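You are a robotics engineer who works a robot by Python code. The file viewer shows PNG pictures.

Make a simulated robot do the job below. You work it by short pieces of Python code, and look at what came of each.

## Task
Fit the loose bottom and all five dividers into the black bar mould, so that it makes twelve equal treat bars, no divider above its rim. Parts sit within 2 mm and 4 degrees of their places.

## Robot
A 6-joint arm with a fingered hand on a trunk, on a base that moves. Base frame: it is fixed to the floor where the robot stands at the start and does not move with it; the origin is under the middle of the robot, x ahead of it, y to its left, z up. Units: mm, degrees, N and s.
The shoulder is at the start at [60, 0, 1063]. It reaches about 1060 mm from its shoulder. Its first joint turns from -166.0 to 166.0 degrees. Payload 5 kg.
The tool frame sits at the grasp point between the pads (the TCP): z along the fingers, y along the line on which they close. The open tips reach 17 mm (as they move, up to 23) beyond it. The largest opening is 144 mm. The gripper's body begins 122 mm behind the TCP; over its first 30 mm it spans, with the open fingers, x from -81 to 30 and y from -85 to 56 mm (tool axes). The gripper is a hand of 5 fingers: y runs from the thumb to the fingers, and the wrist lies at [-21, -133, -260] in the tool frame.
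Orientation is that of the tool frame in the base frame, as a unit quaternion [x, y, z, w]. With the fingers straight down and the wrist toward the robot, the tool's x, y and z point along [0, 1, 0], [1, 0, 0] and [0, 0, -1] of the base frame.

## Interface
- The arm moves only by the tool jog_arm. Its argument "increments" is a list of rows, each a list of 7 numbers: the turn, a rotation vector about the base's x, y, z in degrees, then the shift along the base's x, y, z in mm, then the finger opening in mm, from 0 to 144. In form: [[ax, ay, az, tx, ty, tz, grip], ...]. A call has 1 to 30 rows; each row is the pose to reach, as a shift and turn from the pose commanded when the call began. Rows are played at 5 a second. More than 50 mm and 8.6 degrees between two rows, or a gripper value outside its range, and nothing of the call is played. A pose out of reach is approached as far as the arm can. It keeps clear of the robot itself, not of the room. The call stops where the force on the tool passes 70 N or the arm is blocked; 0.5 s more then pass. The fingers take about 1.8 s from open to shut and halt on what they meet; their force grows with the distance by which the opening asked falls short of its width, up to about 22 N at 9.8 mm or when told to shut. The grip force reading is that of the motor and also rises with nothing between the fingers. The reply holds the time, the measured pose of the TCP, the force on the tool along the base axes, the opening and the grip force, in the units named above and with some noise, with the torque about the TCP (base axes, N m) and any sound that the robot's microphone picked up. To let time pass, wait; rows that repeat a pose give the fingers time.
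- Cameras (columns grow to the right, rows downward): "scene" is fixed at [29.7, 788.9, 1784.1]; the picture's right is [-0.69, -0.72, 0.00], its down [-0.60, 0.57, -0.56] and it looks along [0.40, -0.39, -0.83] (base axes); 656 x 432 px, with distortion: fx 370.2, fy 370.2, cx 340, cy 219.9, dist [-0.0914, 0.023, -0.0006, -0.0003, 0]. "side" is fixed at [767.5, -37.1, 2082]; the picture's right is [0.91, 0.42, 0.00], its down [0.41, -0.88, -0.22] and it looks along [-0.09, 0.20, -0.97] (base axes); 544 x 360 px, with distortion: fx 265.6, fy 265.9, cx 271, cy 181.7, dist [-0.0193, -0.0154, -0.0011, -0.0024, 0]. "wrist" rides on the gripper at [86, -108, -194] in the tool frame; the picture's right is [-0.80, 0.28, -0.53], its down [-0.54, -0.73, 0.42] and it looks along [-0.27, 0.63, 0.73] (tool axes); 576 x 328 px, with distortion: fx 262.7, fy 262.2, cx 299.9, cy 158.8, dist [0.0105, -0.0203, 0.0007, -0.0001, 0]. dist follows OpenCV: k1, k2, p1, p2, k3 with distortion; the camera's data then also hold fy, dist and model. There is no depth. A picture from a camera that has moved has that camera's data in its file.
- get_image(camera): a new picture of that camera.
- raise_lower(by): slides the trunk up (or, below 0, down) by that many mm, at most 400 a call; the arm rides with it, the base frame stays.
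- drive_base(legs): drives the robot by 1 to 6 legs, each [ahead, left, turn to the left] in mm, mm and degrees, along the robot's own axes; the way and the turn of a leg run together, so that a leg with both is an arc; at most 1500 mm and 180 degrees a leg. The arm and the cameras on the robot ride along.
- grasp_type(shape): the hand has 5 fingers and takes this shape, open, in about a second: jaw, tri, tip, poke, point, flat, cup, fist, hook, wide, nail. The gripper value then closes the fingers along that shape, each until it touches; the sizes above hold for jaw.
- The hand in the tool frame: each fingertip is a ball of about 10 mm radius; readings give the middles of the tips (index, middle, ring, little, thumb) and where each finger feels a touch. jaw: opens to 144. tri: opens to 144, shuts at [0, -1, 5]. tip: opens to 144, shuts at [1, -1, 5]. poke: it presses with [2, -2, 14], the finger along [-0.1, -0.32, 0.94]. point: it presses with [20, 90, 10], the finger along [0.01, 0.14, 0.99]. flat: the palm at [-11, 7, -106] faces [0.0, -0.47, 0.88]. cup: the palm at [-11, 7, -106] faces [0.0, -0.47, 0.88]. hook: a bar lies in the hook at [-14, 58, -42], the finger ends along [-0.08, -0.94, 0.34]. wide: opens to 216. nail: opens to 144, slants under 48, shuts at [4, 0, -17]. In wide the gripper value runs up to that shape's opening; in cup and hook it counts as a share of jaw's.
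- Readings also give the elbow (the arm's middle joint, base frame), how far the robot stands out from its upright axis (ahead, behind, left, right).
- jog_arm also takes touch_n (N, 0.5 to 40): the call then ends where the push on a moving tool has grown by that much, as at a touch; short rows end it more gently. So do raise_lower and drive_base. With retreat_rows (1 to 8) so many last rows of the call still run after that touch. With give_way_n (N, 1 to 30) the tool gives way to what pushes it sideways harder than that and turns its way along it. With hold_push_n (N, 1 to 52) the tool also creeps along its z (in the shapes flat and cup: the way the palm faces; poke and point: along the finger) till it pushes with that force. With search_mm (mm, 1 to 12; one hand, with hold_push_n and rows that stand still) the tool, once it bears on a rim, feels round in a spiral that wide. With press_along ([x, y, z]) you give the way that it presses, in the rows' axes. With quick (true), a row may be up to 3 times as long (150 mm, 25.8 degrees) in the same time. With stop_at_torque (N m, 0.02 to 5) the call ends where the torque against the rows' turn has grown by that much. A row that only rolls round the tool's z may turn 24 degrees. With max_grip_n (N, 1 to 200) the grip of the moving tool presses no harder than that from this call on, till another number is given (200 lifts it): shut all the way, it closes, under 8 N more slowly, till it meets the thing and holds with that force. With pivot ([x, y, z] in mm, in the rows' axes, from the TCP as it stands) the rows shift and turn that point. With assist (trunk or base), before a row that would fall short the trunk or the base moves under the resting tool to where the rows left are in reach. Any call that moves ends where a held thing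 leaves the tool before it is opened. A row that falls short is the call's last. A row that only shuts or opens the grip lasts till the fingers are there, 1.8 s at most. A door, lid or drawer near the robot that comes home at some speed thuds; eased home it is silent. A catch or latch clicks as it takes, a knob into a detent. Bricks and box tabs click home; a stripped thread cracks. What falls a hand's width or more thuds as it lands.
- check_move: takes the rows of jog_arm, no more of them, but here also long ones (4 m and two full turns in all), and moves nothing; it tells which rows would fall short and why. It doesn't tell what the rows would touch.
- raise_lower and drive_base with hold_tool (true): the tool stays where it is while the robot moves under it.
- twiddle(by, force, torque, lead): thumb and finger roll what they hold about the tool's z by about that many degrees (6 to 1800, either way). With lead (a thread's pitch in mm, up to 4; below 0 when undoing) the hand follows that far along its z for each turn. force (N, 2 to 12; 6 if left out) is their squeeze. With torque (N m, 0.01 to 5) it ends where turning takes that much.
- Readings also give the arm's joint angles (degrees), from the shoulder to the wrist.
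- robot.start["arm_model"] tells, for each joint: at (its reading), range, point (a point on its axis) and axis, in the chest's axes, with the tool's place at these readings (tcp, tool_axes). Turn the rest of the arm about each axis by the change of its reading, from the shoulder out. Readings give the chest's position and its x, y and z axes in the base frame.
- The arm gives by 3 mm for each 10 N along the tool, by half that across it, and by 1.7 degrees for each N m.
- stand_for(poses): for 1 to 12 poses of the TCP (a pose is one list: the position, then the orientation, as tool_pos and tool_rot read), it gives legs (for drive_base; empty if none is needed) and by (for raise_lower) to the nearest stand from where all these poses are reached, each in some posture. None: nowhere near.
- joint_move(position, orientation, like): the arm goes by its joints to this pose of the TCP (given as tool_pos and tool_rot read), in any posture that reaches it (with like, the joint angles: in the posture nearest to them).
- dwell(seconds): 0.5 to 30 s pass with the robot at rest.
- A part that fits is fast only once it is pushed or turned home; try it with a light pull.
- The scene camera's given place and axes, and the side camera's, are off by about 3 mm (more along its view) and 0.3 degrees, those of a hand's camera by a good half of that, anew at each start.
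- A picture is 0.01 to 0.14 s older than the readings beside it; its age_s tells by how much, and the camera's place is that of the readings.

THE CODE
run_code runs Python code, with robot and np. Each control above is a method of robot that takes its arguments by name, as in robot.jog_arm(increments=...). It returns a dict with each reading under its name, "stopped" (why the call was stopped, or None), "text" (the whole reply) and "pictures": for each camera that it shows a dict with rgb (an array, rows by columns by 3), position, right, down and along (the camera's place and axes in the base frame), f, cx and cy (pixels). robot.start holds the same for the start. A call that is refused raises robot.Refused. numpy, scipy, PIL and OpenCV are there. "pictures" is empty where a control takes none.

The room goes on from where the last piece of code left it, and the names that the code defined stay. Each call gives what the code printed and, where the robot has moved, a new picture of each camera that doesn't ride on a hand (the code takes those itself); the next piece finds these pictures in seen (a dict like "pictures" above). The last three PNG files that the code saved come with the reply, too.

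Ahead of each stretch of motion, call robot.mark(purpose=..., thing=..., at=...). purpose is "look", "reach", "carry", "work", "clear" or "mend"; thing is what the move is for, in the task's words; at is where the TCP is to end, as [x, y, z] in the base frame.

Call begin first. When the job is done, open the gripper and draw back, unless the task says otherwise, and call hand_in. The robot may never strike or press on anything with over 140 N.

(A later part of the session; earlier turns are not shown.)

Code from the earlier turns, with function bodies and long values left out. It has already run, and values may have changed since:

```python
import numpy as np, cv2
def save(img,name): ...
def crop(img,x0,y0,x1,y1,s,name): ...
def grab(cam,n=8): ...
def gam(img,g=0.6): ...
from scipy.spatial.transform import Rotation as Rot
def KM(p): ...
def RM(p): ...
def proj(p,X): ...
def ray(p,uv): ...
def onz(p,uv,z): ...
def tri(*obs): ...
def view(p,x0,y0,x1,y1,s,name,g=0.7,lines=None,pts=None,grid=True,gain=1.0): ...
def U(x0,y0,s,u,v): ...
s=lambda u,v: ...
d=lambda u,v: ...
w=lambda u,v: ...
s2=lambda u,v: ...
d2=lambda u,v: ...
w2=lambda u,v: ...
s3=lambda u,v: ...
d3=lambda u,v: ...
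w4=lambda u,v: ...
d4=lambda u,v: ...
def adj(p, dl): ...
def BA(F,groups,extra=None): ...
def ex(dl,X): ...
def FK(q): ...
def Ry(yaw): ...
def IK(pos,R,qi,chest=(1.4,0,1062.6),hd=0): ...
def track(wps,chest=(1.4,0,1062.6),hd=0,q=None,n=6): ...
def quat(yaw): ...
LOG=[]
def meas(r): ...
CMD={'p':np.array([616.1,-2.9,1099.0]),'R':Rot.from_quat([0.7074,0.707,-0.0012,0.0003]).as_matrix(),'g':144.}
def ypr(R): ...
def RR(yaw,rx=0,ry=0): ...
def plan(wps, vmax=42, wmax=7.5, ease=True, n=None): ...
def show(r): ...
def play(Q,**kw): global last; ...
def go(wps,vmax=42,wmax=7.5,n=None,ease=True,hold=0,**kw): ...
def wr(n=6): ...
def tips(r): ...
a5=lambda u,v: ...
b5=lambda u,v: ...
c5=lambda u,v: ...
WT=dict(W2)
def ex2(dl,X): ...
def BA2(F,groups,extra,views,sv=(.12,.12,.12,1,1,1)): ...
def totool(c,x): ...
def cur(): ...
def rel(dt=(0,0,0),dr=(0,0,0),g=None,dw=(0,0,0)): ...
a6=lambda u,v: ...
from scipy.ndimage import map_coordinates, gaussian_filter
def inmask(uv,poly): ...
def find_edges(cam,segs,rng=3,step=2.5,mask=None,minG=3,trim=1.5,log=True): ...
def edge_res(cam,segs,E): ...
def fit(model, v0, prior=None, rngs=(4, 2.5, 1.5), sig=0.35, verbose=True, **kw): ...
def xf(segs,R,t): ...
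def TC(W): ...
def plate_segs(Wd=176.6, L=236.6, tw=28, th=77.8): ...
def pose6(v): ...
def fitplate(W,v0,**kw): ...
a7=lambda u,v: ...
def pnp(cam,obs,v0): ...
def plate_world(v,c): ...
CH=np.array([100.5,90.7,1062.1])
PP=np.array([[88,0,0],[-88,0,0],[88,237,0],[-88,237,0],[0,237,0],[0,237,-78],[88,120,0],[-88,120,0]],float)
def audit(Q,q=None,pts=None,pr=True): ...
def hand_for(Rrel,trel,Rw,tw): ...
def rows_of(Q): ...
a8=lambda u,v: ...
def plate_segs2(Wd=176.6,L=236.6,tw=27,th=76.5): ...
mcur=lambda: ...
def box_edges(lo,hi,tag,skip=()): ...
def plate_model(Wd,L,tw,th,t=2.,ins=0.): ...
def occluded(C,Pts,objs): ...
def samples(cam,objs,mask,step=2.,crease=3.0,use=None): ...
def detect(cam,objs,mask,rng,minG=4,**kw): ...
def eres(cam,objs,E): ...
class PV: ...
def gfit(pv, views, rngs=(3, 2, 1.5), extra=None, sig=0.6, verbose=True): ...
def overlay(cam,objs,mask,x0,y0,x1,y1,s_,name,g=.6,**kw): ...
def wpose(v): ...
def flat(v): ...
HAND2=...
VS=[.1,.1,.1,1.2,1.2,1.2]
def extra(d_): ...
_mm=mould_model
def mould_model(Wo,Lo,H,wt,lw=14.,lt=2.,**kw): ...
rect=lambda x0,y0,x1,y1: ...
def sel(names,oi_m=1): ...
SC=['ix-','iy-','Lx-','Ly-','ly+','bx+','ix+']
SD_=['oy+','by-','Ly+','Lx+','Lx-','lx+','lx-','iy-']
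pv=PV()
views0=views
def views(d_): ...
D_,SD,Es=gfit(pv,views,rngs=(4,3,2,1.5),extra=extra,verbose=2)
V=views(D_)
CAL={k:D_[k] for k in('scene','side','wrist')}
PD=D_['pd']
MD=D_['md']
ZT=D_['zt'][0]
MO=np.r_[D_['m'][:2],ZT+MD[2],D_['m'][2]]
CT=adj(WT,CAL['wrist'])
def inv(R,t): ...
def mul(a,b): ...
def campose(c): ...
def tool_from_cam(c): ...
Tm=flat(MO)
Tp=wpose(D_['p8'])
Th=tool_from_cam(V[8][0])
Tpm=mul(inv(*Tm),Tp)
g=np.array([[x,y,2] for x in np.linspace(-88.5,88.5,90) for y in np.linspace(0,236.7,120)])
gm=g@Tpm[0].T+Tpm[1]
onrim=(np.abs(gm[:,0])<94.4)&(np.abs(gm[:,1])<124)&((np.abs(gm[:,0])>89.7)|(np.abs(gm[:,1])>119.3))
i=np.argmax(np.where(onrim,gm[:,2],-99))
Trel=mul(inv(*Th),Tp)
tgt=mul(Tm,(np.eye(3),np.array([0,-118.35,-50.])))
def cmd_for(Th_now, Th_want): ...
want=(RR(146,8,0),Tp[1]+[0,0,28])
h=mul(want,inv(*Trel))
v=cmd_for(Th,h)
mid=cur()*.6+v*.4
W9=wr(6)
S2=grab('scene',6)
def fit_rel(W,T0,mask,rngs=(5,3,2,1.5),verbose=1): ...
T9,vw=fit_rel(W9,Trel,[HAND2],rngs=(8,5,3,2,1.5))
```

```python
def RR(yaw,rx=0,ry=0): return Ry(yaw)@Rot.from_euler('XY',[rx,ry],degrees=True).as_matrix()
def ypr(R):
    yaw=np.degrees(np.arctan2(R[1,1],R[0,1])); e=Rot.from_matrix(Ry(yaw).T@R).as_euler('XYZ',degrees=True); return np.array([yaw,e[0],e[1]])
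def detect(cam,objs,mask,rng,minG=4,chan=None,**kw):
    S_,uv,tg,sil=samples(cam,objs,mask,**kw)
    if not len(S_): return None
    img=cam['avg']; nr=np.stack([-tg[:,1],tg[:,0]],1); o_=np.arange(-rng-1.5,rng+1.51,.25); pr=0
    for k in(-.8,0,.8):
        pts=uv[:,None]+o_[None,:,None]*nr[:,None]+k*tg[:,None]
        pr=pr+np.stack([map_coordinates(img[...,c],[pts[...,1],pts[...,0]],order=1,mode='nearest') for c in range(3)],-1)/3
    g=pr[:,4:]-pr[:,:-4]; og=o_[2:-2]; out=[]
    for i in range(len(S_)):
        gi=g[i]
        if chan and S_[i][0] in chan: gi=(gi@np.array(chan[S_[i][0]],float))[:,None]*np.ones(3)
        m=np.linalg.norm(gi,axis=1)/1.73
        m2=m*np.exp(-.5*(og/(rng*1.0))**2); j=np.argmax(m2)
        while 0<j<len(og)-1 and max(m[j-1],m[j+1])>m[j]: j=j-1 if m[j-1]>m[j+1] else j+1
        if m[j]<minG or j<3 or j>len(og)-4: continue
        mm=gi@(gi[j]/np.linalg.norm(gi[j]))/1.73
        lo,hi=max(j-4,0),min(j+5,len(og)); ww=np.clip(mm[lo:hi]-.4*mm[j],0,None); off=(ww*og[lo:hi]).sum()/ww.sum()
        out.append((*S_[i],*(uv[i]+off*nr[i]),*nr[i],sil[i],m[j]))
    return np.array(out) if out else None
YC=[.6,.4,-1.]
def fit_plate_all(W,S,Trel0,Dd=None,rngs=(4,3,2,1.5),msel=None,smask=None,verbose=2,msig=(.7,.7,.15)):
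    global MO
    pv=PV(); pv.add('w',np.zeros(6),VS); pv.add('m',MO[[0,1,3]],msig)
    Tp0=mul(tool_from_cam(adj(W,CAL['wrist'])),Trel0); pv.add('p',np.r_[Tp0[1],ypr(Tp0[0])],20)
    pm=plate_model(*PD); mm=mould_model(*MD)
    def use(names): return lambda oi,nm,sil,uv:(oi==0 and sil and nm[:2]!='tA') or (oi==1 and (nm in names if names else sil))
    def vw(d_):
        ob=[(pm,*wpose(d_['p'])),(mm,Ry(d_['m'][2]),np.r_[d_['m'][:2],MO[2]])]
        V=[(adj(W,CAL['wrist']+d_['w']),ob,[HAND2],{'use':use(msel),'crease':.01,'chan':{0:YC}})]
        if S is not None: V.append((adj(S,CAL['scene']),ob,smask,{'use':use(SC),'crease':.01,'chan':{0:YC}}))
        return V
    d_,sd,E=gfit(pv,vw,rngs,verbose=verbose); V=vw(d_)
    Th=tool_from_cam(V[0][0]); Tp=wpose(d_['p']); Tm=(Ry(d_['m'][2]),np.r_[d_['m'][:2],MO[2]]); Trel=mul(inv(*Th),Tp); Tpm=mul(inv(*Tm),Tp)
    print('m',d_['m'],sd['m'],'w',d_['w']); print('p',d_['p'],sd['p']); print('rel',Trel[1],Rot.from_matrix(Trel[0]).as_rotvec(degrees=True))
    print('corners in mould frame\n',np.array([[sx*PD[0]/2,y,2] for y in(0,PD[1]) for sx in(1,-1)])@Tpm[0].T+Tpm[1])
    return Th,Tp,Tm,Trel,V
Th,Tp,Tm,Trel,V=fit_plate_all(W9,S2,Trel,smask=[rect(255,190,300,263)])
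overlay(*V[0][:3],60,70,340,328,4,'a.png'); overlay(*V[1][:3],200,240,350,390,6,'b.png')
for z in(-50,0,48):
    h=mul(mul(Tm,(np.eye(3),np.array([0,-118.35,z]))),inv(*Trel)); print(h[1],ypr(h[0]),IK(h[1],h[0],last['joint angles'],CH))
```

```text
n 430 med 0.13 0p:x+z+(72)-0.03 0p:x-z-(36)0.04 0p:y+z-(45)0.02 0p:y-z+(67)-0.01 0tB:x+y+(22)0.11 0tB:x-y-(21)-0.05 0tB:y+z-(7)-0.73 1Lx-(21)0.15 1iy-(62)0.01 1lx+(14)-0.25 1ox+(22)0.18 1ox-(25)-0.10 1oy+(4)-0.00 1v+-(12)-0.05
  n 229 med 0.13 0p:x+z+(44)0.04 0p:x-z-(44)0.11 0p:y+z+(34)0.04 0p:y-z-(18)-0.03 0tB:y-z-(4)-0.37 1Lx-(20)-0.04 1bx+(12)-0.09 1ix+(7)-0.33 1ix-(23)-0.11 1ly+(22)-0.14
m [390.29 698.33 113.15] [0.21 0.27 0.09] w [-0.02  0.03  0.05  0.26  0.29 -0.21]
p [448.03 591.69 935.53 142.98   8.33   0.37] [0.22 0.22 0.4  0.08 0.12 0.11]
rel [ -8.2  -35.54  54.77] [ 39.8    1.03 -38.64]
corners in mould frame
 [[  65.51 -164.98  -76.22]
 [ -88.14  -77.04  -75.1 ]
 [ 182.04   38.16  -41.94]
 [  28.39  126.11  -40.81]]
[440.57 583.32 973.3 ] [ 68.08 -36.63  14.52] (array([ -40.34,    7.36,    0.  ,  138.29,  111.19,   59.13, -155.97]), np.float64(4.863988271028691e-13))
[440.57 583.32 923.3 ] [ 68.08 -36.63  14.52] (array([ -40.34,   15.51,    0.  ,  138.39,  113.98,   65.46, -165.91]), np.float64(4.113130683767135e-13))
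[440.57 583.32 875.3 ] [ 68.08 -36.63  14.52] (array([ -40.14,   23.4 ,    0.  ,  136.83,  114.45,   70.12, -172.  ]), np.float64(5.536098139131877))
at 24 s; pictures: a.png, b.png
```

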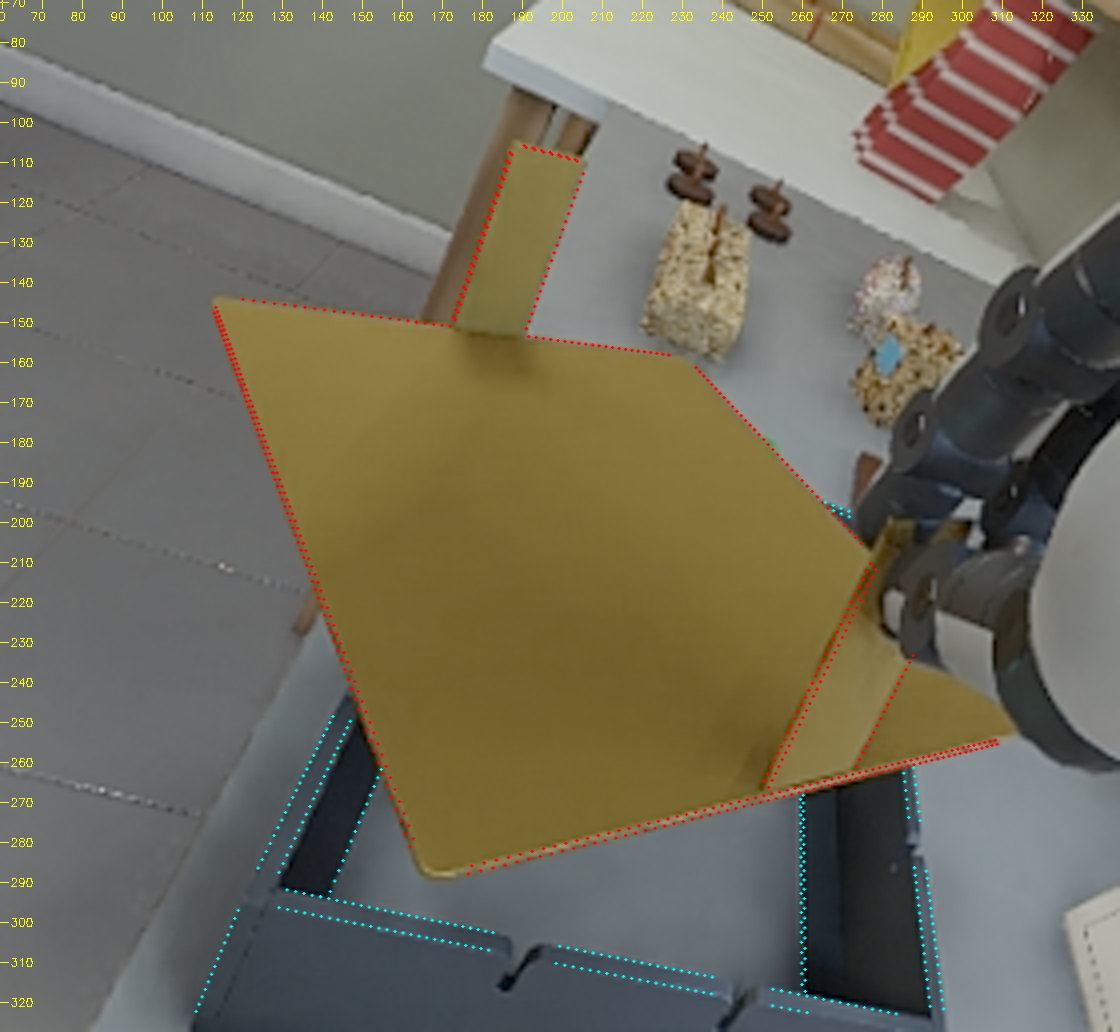

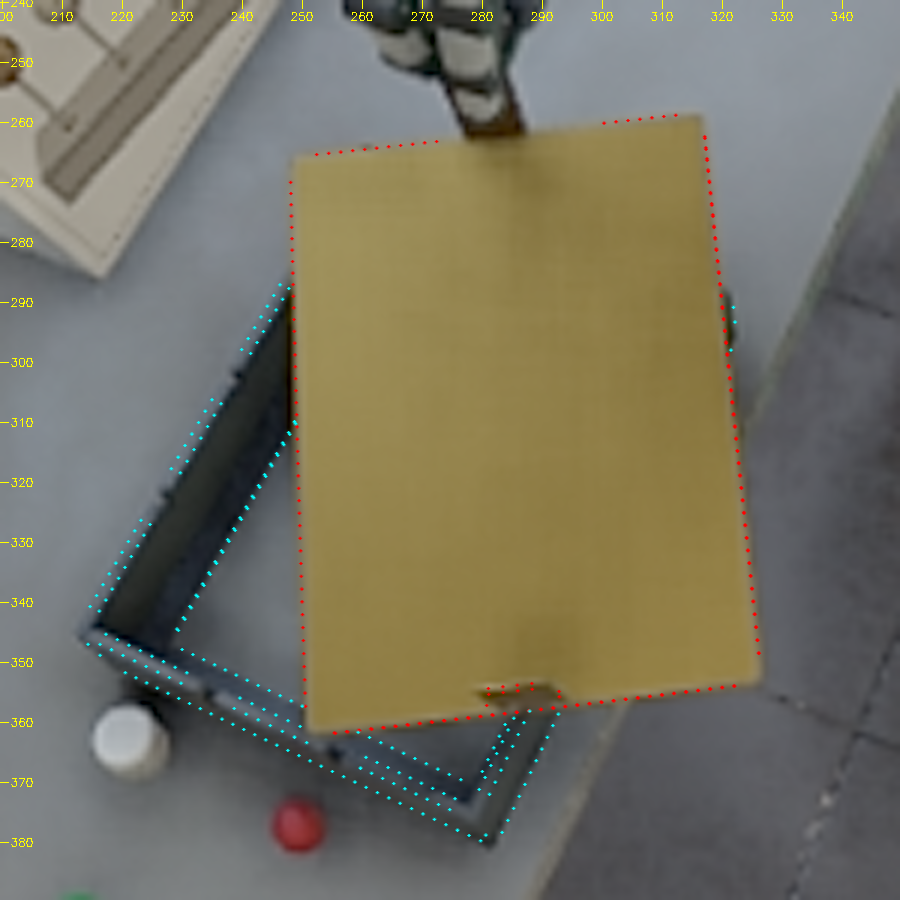

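```python
def plate_goal(Tm,Trel,z,dx=0,dy=0,pitch=0):
    Tl=(Rot.from_euler('X',pitch,degrees=True).as_matrix(),np.array([dx,-PD[1]/2+dy,z]))
    return mul(mul(Tm,Tl),inv(*Trel))
v=cmd_for(Th,plate_goal(Tm,Trel,-38)); print(v)
mid=cur()*.5+v*.5; mid[2]=cur()[2]-8
Q=plan([mid,v],vmax=10,wmax=3.0); print(len(Q)); A=audit(Q,pts=PP@Trel[0].T+Trel[1]); print(robot.check_move(increments=rows_of(Q))['text'])
```

```text
[439.24 582.87 961.11  67.99 -36.63  14.67   0.  ]
14
[ 445.  594. 1001.  100.  -30.    8.] [ -35.   16.  114.   63.   74. -139.] e0 step 1 sign 160 zmin 902 umax 726
[ 445.  593. 1001.   99.  -31.    9.] [ -35.   16.  116.   65.   73. -139.] e0 step 2 sign 160 zmin 903 umax 726
[ 445.  592. 1000.   96.  -31.    9.] [ -35.   15.  118.   68.   71. -139.] e0 step 3 sign 159 zmin 905 umax 726
[444. 591. 999.  93. -32.  10.] [ -35.   13.  120.   72.   69. -139.] e0 step 3 sign 158 zmin 907 umax 727
[444. 590. 997.  90. -32.  10.] [ -36.   12.  122.   75.   67. -140.] e0 step 4 sign 157 zmin 908 umax 727
[443. 589. 995.  87. -33.  11.] [ -36.   11.  125.   79.   66. -141.] e0 step 4 sign 156 zmin 909 umax 727
[442. 588. 993.  85. -33.  11.] [ -36.   11.  127.   83.   64. -142.] e0 step 4 sign 156 zmin 910 umax 727
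[442. 587. 990.  82. -34.  12.] [ -37.   10.  129.   87.   63. -144.] e0 step 4 sign 154 zmin 910 umax 727
[441. 587. 986.  79. -35.  12.] [ -37.    9.  131.   92.   62. -146.] e0 step 4 sign 152 zmin 909 umax 727
[441. 586. 981.  76. -35.  13.] [ -38.    9.  133.   97.   61. -149.] e0 step 5 sign 150 zmin 907 umax 726
[440. 585. 975.  74. -36.  14.] [ -39.    9.  135.  101.   60. -152.] e0 step 5 sign 147 zmin 904 umax 726
[440. 584. 969.  71. -36.  14.] [ -39.    9.  137.  107.   60. -155.] e0 step 5 sign 145 zmin 900 umax 726
[439. 583. 964.  69. -36.  14.] [ -40.    9.  138.  110.   61. -157.] e0 step 4 sign 142 zmin 897 umax 725
[439. 583. 961.  68. -37.  15.] [ -40.    9.  139.  112.   61. -159.] e0 step 2 sign 141 zmin 896 umax 729
every row is in reach
fingertips at the last pose, as now bent (base frame): [[428.0, 597.0, 965.0], [451.0, 578.0, 956.0], [472.0, 511.0, 1022.0], [488.0, 502.0, 1023.0], [435.0, 580.0, 957.0]]
at 24 s; pictures: scene, side
```

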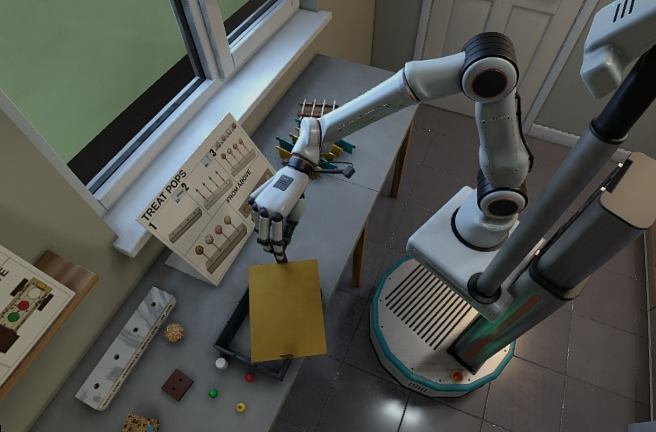

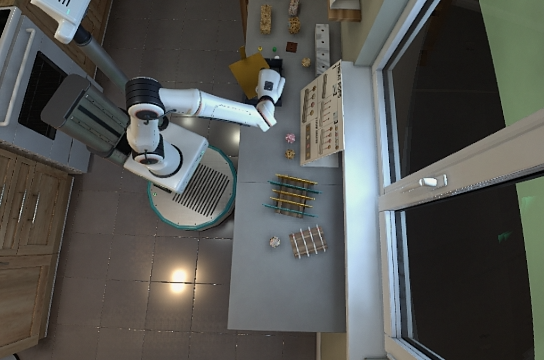

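```python
robot.mark(purpose='carry',thing='loose bottom',at=[440,583,876])
play(Q)
W10=wr(6); S3=grab('scene',6); S3['cam']='scene'
Th,Tp,Tm,Trel,V=fit_plate_all(W10,S3,Trel,smask=[rect(255,190,310,272)],rngs=(6,4,3,2,1.5))
overlay(*V[0][:3],60,70,340,328,4,'a.png'); overlay(*V[1][:3],195,240,345,395,6,'b.png')
```

```text
t 27.0 stop None pos [437.9 584.1 959.9] ypr [ 68.3  -36.49  14.71] F [0.1, 0.3, -1.7] T [-0.32, -0.13, -0.02] gap 0.0 gf 22.1
    ['fingertips: [[13.9, 11.0, 7.3], [-14.2, -2.0, 1.0], [-35.7, -6.2, -93.6], [-51.6, -7.9, -100.5], [2.0, -5.1, 1.9]]', 'touch: [[10.8, 8.9, -2.8], -, -, -, -]', 'joint angles: [-40.2, 8.9, 0.0, 138.7, 111.4, 60.8, -158.3]', "joints allow a turn about the tool's z of: [30.0, -30.0]", 'trunk travel left (down, up): [-472.0, 118.0]']
  n 507 med 0.09 0p:x+z+(65)-0.00 0p:x-z-(21)0.04 0p:y+z-(44)-0.02 0p:y-z+(68)-0.02 0tB:x+y+(22)0.07 0tB:x-y-(18)-0.02 0tB:y+z-(7)-0.80 1Lx-(10)-0.08 1Ly+(10)-0.09 1bx+(70)0.02 1by-(21)0.04 1ix+(59)-0.04 1iy-(41)-0.00 1ox-(8)0.05 1oy+(10)0.26 1v++(16)-0.07 1v--(17)-0.01
  n 219 med 0.05 0p:x+z+(45)0.00 0p:x-z-(40)0.01 0p:y+z+(30)0.04 0p:y-z-(12)-0.02 0tB:x+y-(3)-0.24 0tB:y-z-(3)0.46 1bx+(45)-0.05 1ix+(32)-0.09 1ly+(4)-0.21
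m [390.21 698.45 113.16] [0.19 0.41 0.07] w [ 0.02  0.12 -0.    0.64 -0.26  0.83]
p [436.78 588.45 896.27 110.19   1.21  -0.25] [0.26 0.23 0.48 0.08 0.1  0.1 ]
rel [ -9.17 -36.07  54.  ] [ 40.72  -0.68 -35.72]
corners in mould frame
 [[  88.85 -114.91  -36.  ]
 [ -87.95 -124.08  -36.77]
 [  76.57  121.41  -30.99]
 [-100.23  112.23  -31.75]]
at 27 s; pictures: scene, side, a.png, b.png
```

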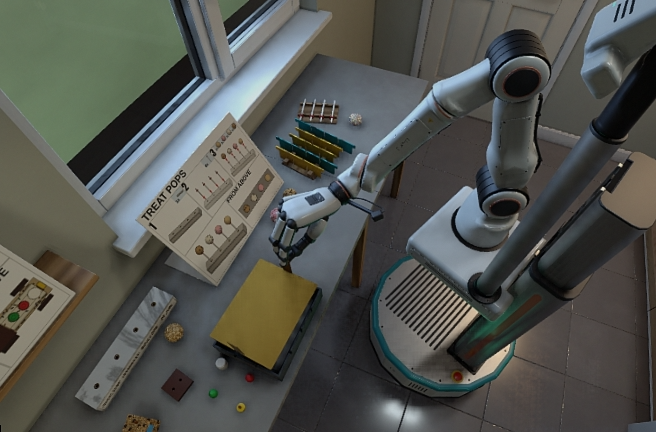

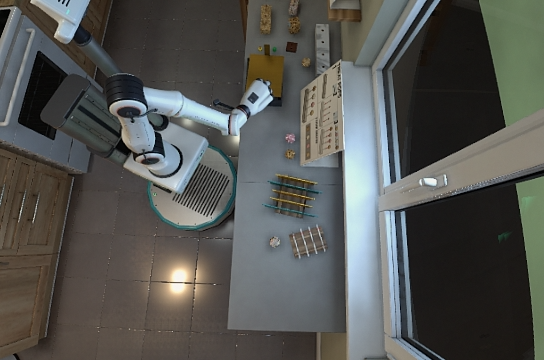

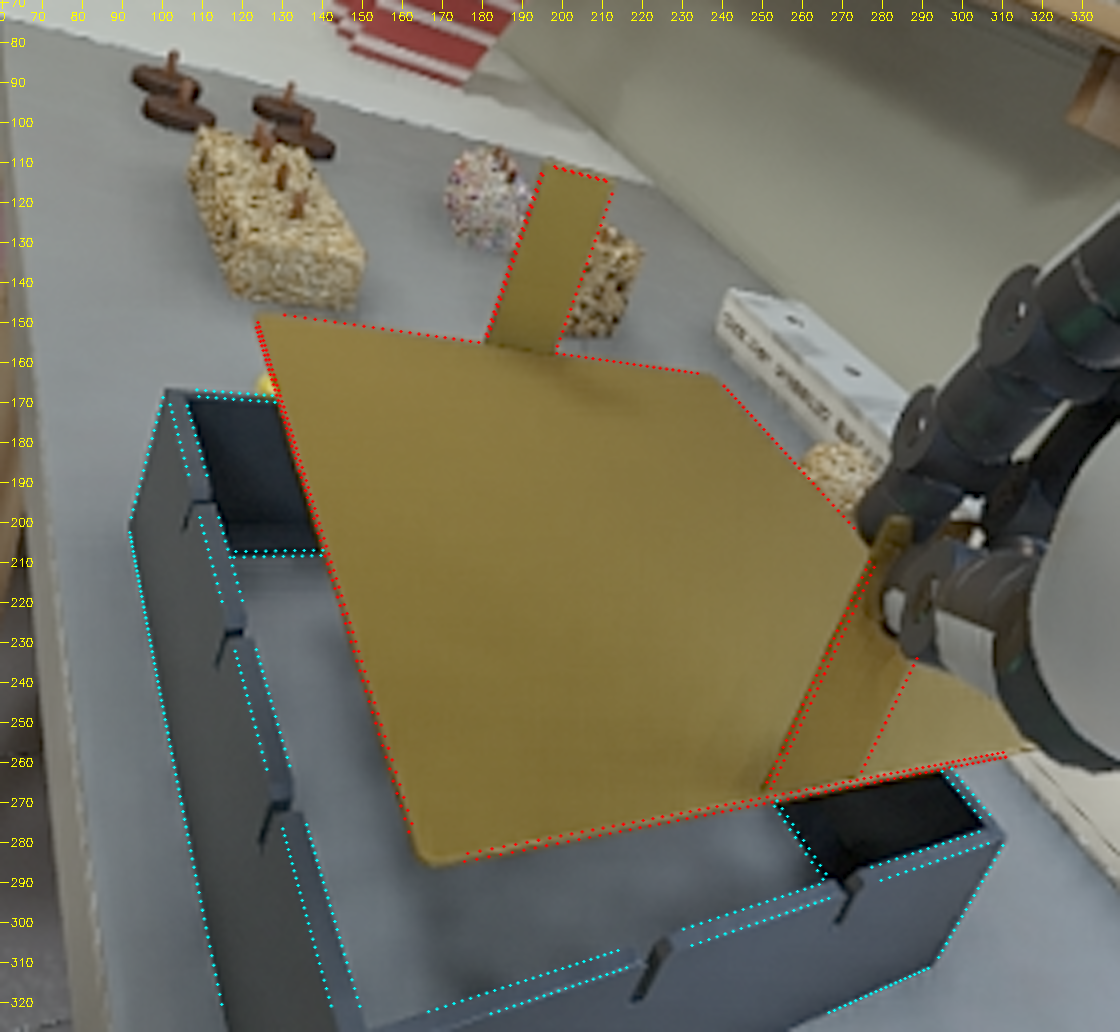

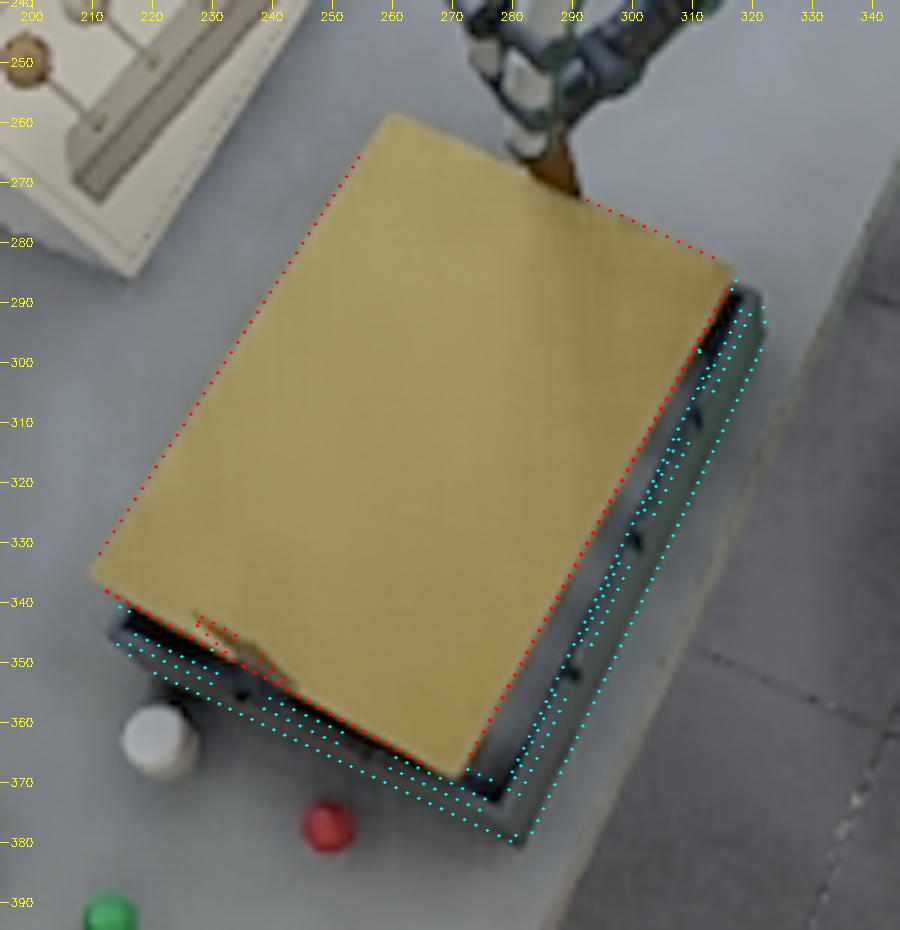

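```python
v=cmd_for(Th,plate_goal(Tm,Trel,-11,pitch=0.5)); print(v,cur())
go([v],vmax=6,wmax=0.8,hold=1)
W11=wr(6); S4=grab('scene',6); S4['cam']='scene'
Th,Tp,Tm,Trel,V=fit_plate_all(W11,S4,Trel,smask=[np.array([[275,190],[320,190],[320,270],[292,279],[275,272]],np.float32)],rngs=(4,3,2,1.5))
overlay(*V[0][:3],60,70,340,328,4,'a.png'); overlay(*V[1][:3],195,240,345,395,6,'b.png')
```

```text
[440.05 583.59 933.65  70.46 -36.99  15.5    0.  ] [439.24 582.87 961.11  67.99 -36.63  14.67   0.  ]
t 28.7 stop None pos [439.  584.7 933.6] ypr [ 70.64 -37.1   15.38] F [-0.2, 0.0, -2.8] T [-0.28, -0.08, 0.02] gap 0.0 gf 22.0
    ['fingertips: [[13.9, 11.0, 7.3], [-14.2, -2.0, 1.0], [-35.7, -6.2, -93.6], [-51.6, -7.9, -100.5], [2.0, -5.1, 1.9]]', 'touch: [[11.2, 9.2, -1.4], -, -, -, -]', 'joint angles: [-38.5, 15.1, 0.0, 136.9, 107.3, 67.0, -162.5]', "joints allow a turn about the tool's z of: [40.0, -20.0]", 'trunk travel left (down, up): [-472.0, 118.0]']
  n 507 med 0.08 0p:x+z+(67)-0.01 0p:x-z-(32)0.01 0p:y+z-(44)0.01 0p:y-z+(69)-0.00 0tB:x+y+(22)0.18 0tB:x-y-(17)-0.03 0tB:y+z-(7)-0.76 1Lx-(3)-0.11 1Ly+(3)-0.03 1bx+(75)0.00 1by-(46)0.03 1ix+(33)-0.03 1iy-(56)-0.01 1v++(16)-0.03 1v--(17)-0.05
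  n 218 med 0.10 0p:x+z+(43)0.07 0p:x-z-(42)0.03 0p:y+z+(31)-0.02 0p:y-z-(17)-0.02 0tB:x+y-(3)-0.04 0tB:y-z-(4)0.19 1bx+(45)-0.06 1ix+(32)-1.35
m [390.22 698.38 113.2 ] [0.21 0.44 0.07] w [-0.03  0.06  0.06 -1.28 -0.76  0.22]
p [437.58 588.78 868.78 113.22   1.01   0.11] [0.27 0.22 0.47 0.08 0.1  0.1 ]
rel [ -9.23 -36.63  53.61] [ 41.35  -0.47 -35.88]
corners in mould frame
 [[  88.16 -119.47   -9.06]
 [ -88.88 -119.39   -8.72]
 [  88.27  117.18   -4.87]
 [ -88.77  117.26   -4.54]]
at 29 s; pictures: scene, side, a.png, b.png
```

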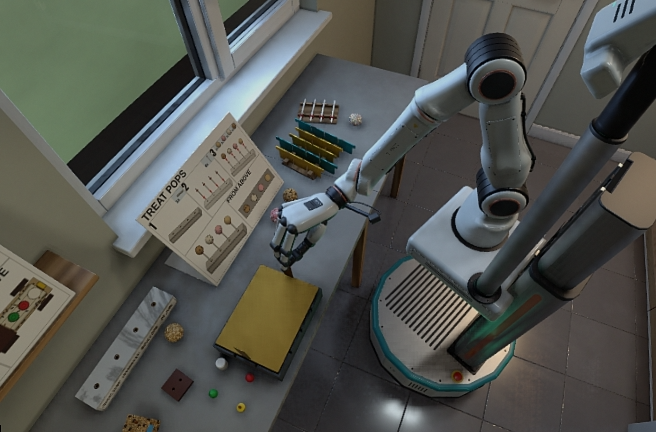

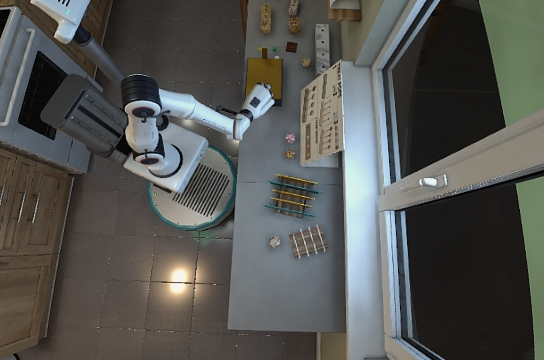

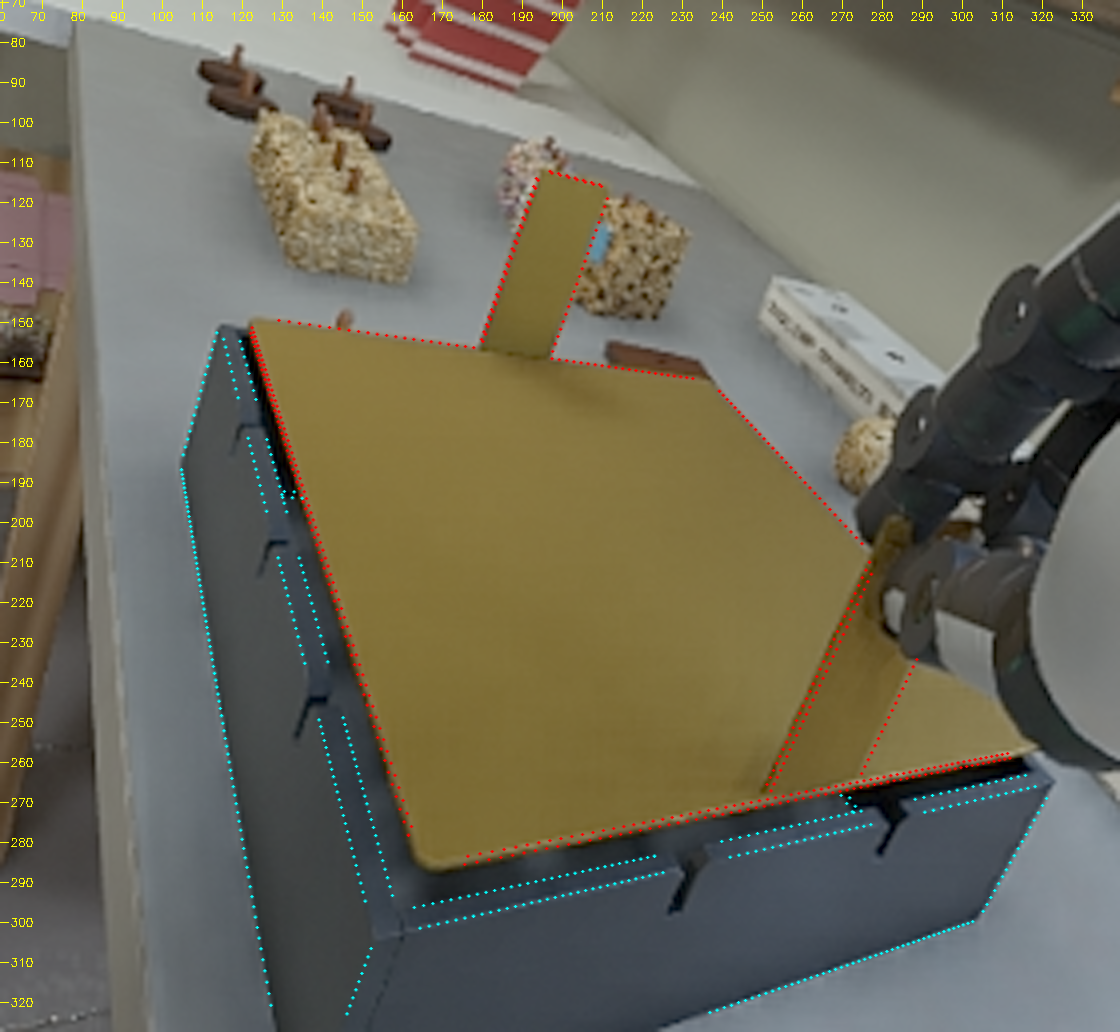

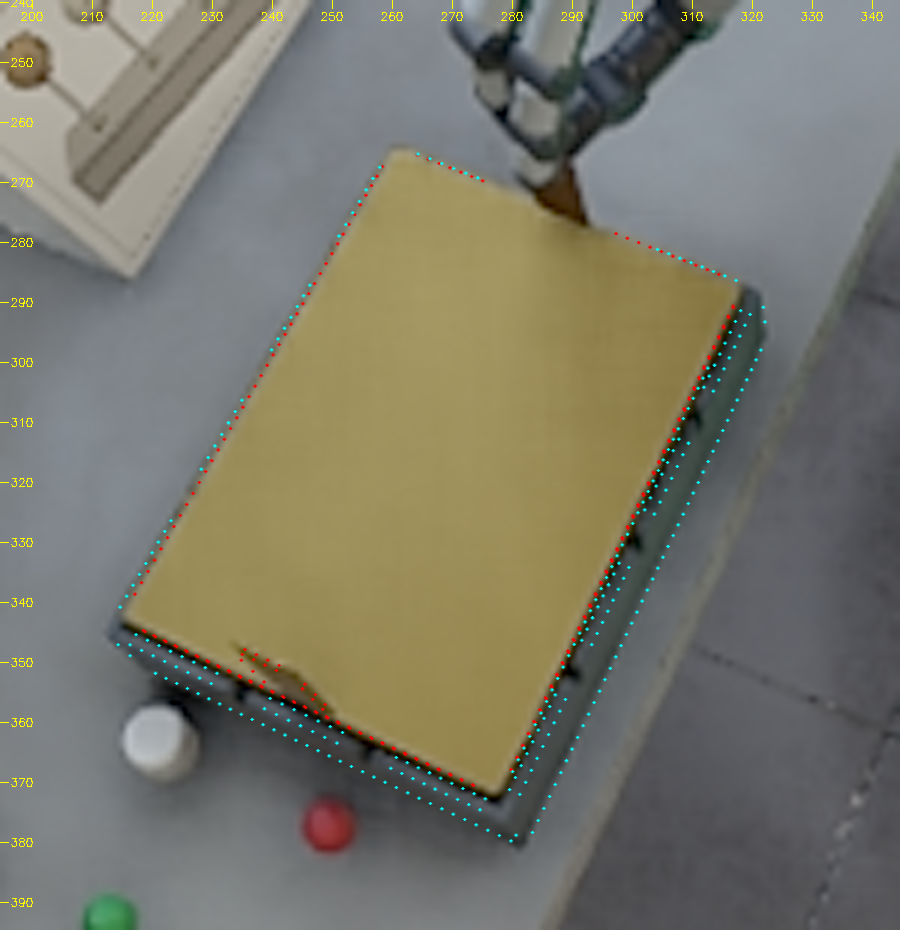

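```python
g0=cmd_for(Th,plate_goal(Tm,Trel,-7,pitch=0.7)); g1=cmd_for(Th,plate_goal(Tm,Trel,5,pitch=0.5)); print(g0,g1)
Q=np.array([g0,g0*.67+g1*.33,g0*.33+g1*.67,g1])
play(Q,touch_n=3)
SM=[np.array([[275,190],[325,190],[325,270],[296,283],[278,275]],np.float32)]
W12=wr(6); S5=grab('scene',6); S5['cam']='scene'
Th,Tp,Tm,Trel,V=fit_plate_all(W12,S5,Trel,smask=SM,rngs=(3,2,1.5))
overlay(*V[0][:3],60,70,340,328,4,'a.png'); view(S5,195,240,345,395,6,'b.png',g=.6)
```

```text
[439.33 584.04 929.73  70.34 -37.29  15.67   0.  ] [439.42 583.83 917.7   70.23 -37.44  15.84   0.  ]
t 29.9 stop None pos [439.8 584.5 916.8] ypr [ 70.58 -37.42  15.71] F [0.2, -0.3, -1.9] T [-0.33, -0.11, 0.01] gap 0.0 gf 21.8
    ['fingertips: [[13.9, 11.0, 7.3], [-14.2, -2.0, 1.0], [-35.7, -6.2, -93.6], [-51.6, -7.9, -100.5], [2.0, -5.1, 1.9]]', 'touch: [[10.8, 9.1, -2.3], -, -, -, -]', 'joint angles: [-38.4, 18.1, 0.0, 136.8, 108.0, 69.7, -166.0]', "joints allow a turn about the tool's z of: [40.0, -10.0]", 'trunk travel left (down, up): [-472.0, 118.0]']
  n 453 med 0.09 0p:x-z-(32)0.04 0p:y+z-(44)0.01 0tB:x+y+(22)0.02 0tB:x-y-(18)-0.05 0tB:y+z-(7)-0.51 1bx+(78)-0.02 1by-(62)0.00 1ix+(53)-0.02 1iy-(56)-0.06 1ox-(17)0.10 1oy+(35)0.26 1v++(17)-0.08 1v--(12)0.15
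  n 229 med 0.14 0p:x+z+(13)-0.08 0p:x-z-(41)-0.01 0p:y+z+(29)-0.01 0p:y-z-(16)0.12 0tB:x+y-(3)-0.08 0tB:y-z-(4)-0.17 1bx+(45)0.07 1ix+(32)0.13 1ix-(30)-0.17 1iy-(15)-1.14
m [390.51 698.6  113.16] [0.25 0.52 0.07] w [0.07 0.11 0.08 0.21 0.07 0.12]
p [437.67 589.64 852.86 113.43   0.2    0.1 ] [0.44 0.29 0.85 0.15 0.22 0.15]
rel [-10.07 -36.3   53.97] [ 41.19  -0.31 -36.03]
corners in mould frame
 [[  88.02 -119.15    6.88]
 [ -89.01 -118.31    7.18]
 [  89.14  117.54    7.68]
 [ -87.9   118.37    7.99]]
at 30 s; pictures: scene, side, a.png, b.png
```

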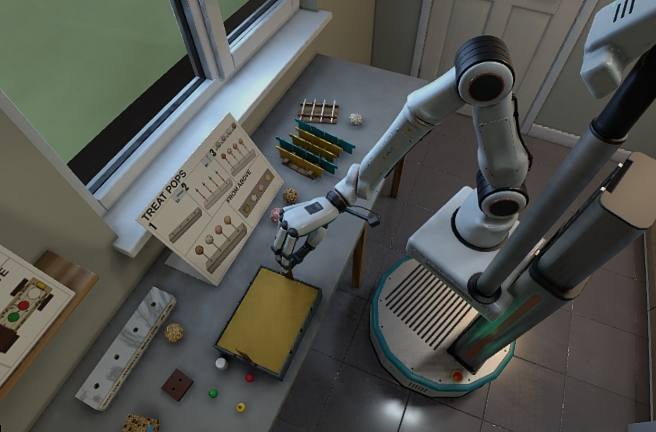

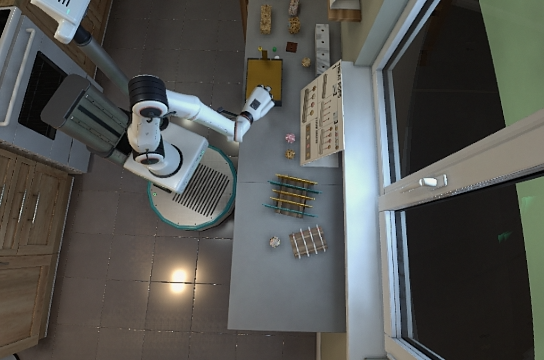

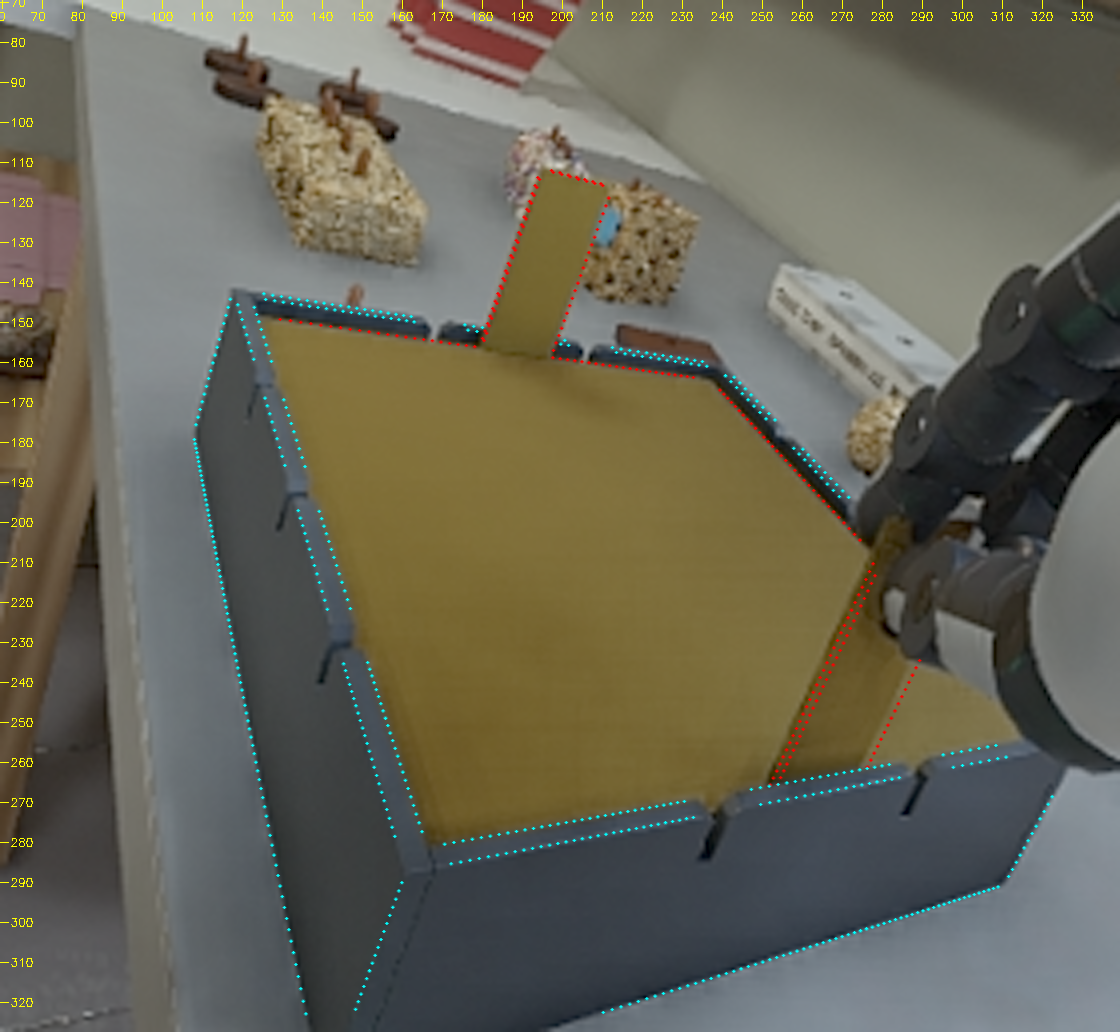

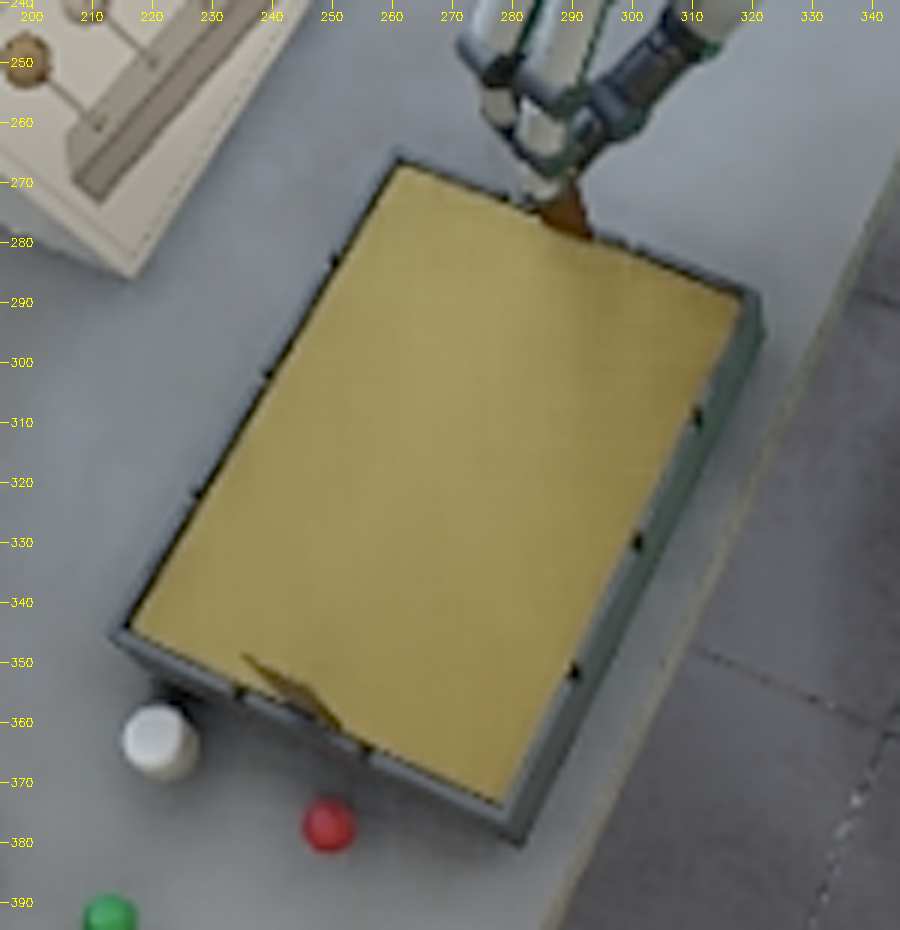

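```python
def trunk(by,**kw):
    global last,CH
    z0=last['chest position'][2]; r=robot.raise_lower(by=by,**kw); last=r; LOG.append(r)
    CH=np.array(r['chest position'],float)
    CMD['p'][2]+= by if r['stopped'] is None else r['chest position'][2]-z0
    show(r); print('chest',r['chest position']); return r
trunk(-45,touch_n=3)
W13=wr(6); S6=grab('scene',6); S6['cam']='scene'
Th,Tp,Tm,Trel,V=fit_plate_all(W13,S6,Trel,smask=[np.array([[275,190],[325,190],[325,275],[298,288],[278,280]],np.float32)],rngs=(3,2,1.5))
overlay(*V[0][:3],60,50,360,328,4,'a.png'); view(S6,195,240,345,395,6,'b.png',g=.6)
```

```text
t 33.4 stop None pos [438.7 584.2 873.8] ypr [ 70.45 -37.4   15.76] F [0.3, 1.3, -2.3] T [-0.29, -0.14, 0.04] gap 0.0 gf 22.5
    ['fingertips: [[13.9, 11.0, 7.3], [-14.2, -2.0, 1.0], [-35.7, -6.2, -93.6], [-51.6, -7.9, -100.5], [2.0, -5.1, 1.9]]', 'touch: [[11.1, 8.9, -1.1], -, -, -, -]', 'joint angles: [-38.4, 18.4, 0.0, 136.8, 108.0, 69.8, -166.3]', 'trunk travel left (down, up): [-427.0, 163.0]']
chest [99.3, 91.6, 1019.1]
  n 420 med 0.07 0p:x-z-(32)-0.00 0p:y+z-(36)-0.02 0tB:x+y+(22)-0.00 0tB:x-y-(18)0.02 0tB:y+z-(5)-0.90 1bx+(76)-0.00 1by-(78)-0.01 1ix+(47)-0.02 1iy-(36)-0.02 1ox-(16)0.26 1oy+(36)0.04 1v++(18)-0.13
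  n 180 med 0.09 0p:x-z-(40)0.03 0p:y-z-(15)-0.06 1bx+(45)-0.01 1ix+(32)-0.03 1ix-(30)-0.07 1iy-(13)0.11
m [390.35 698.57 113.2 ] [0.22 0.39 0.07] w [ 0.07  0.09  0.02  1.04 -0.9   0.66]
p [435.62 589.44 808.6  112.66   0.14  -0.03] [0.71 0.48 1.03 0.21 0.28 0.19]
rel [ -8.2  -36.92  54.21] [ 41.03  -0.76 -35.35]
corners in mould frame
 [[  89.89 -117.32   51.33]
 [ -87.14 -118.99   51.25]
 [  87.66  119.36   51.92]
 [ -89.38  117.69   51.84]]
at 33 s; pictures: scene, side, a.png, b.png
```

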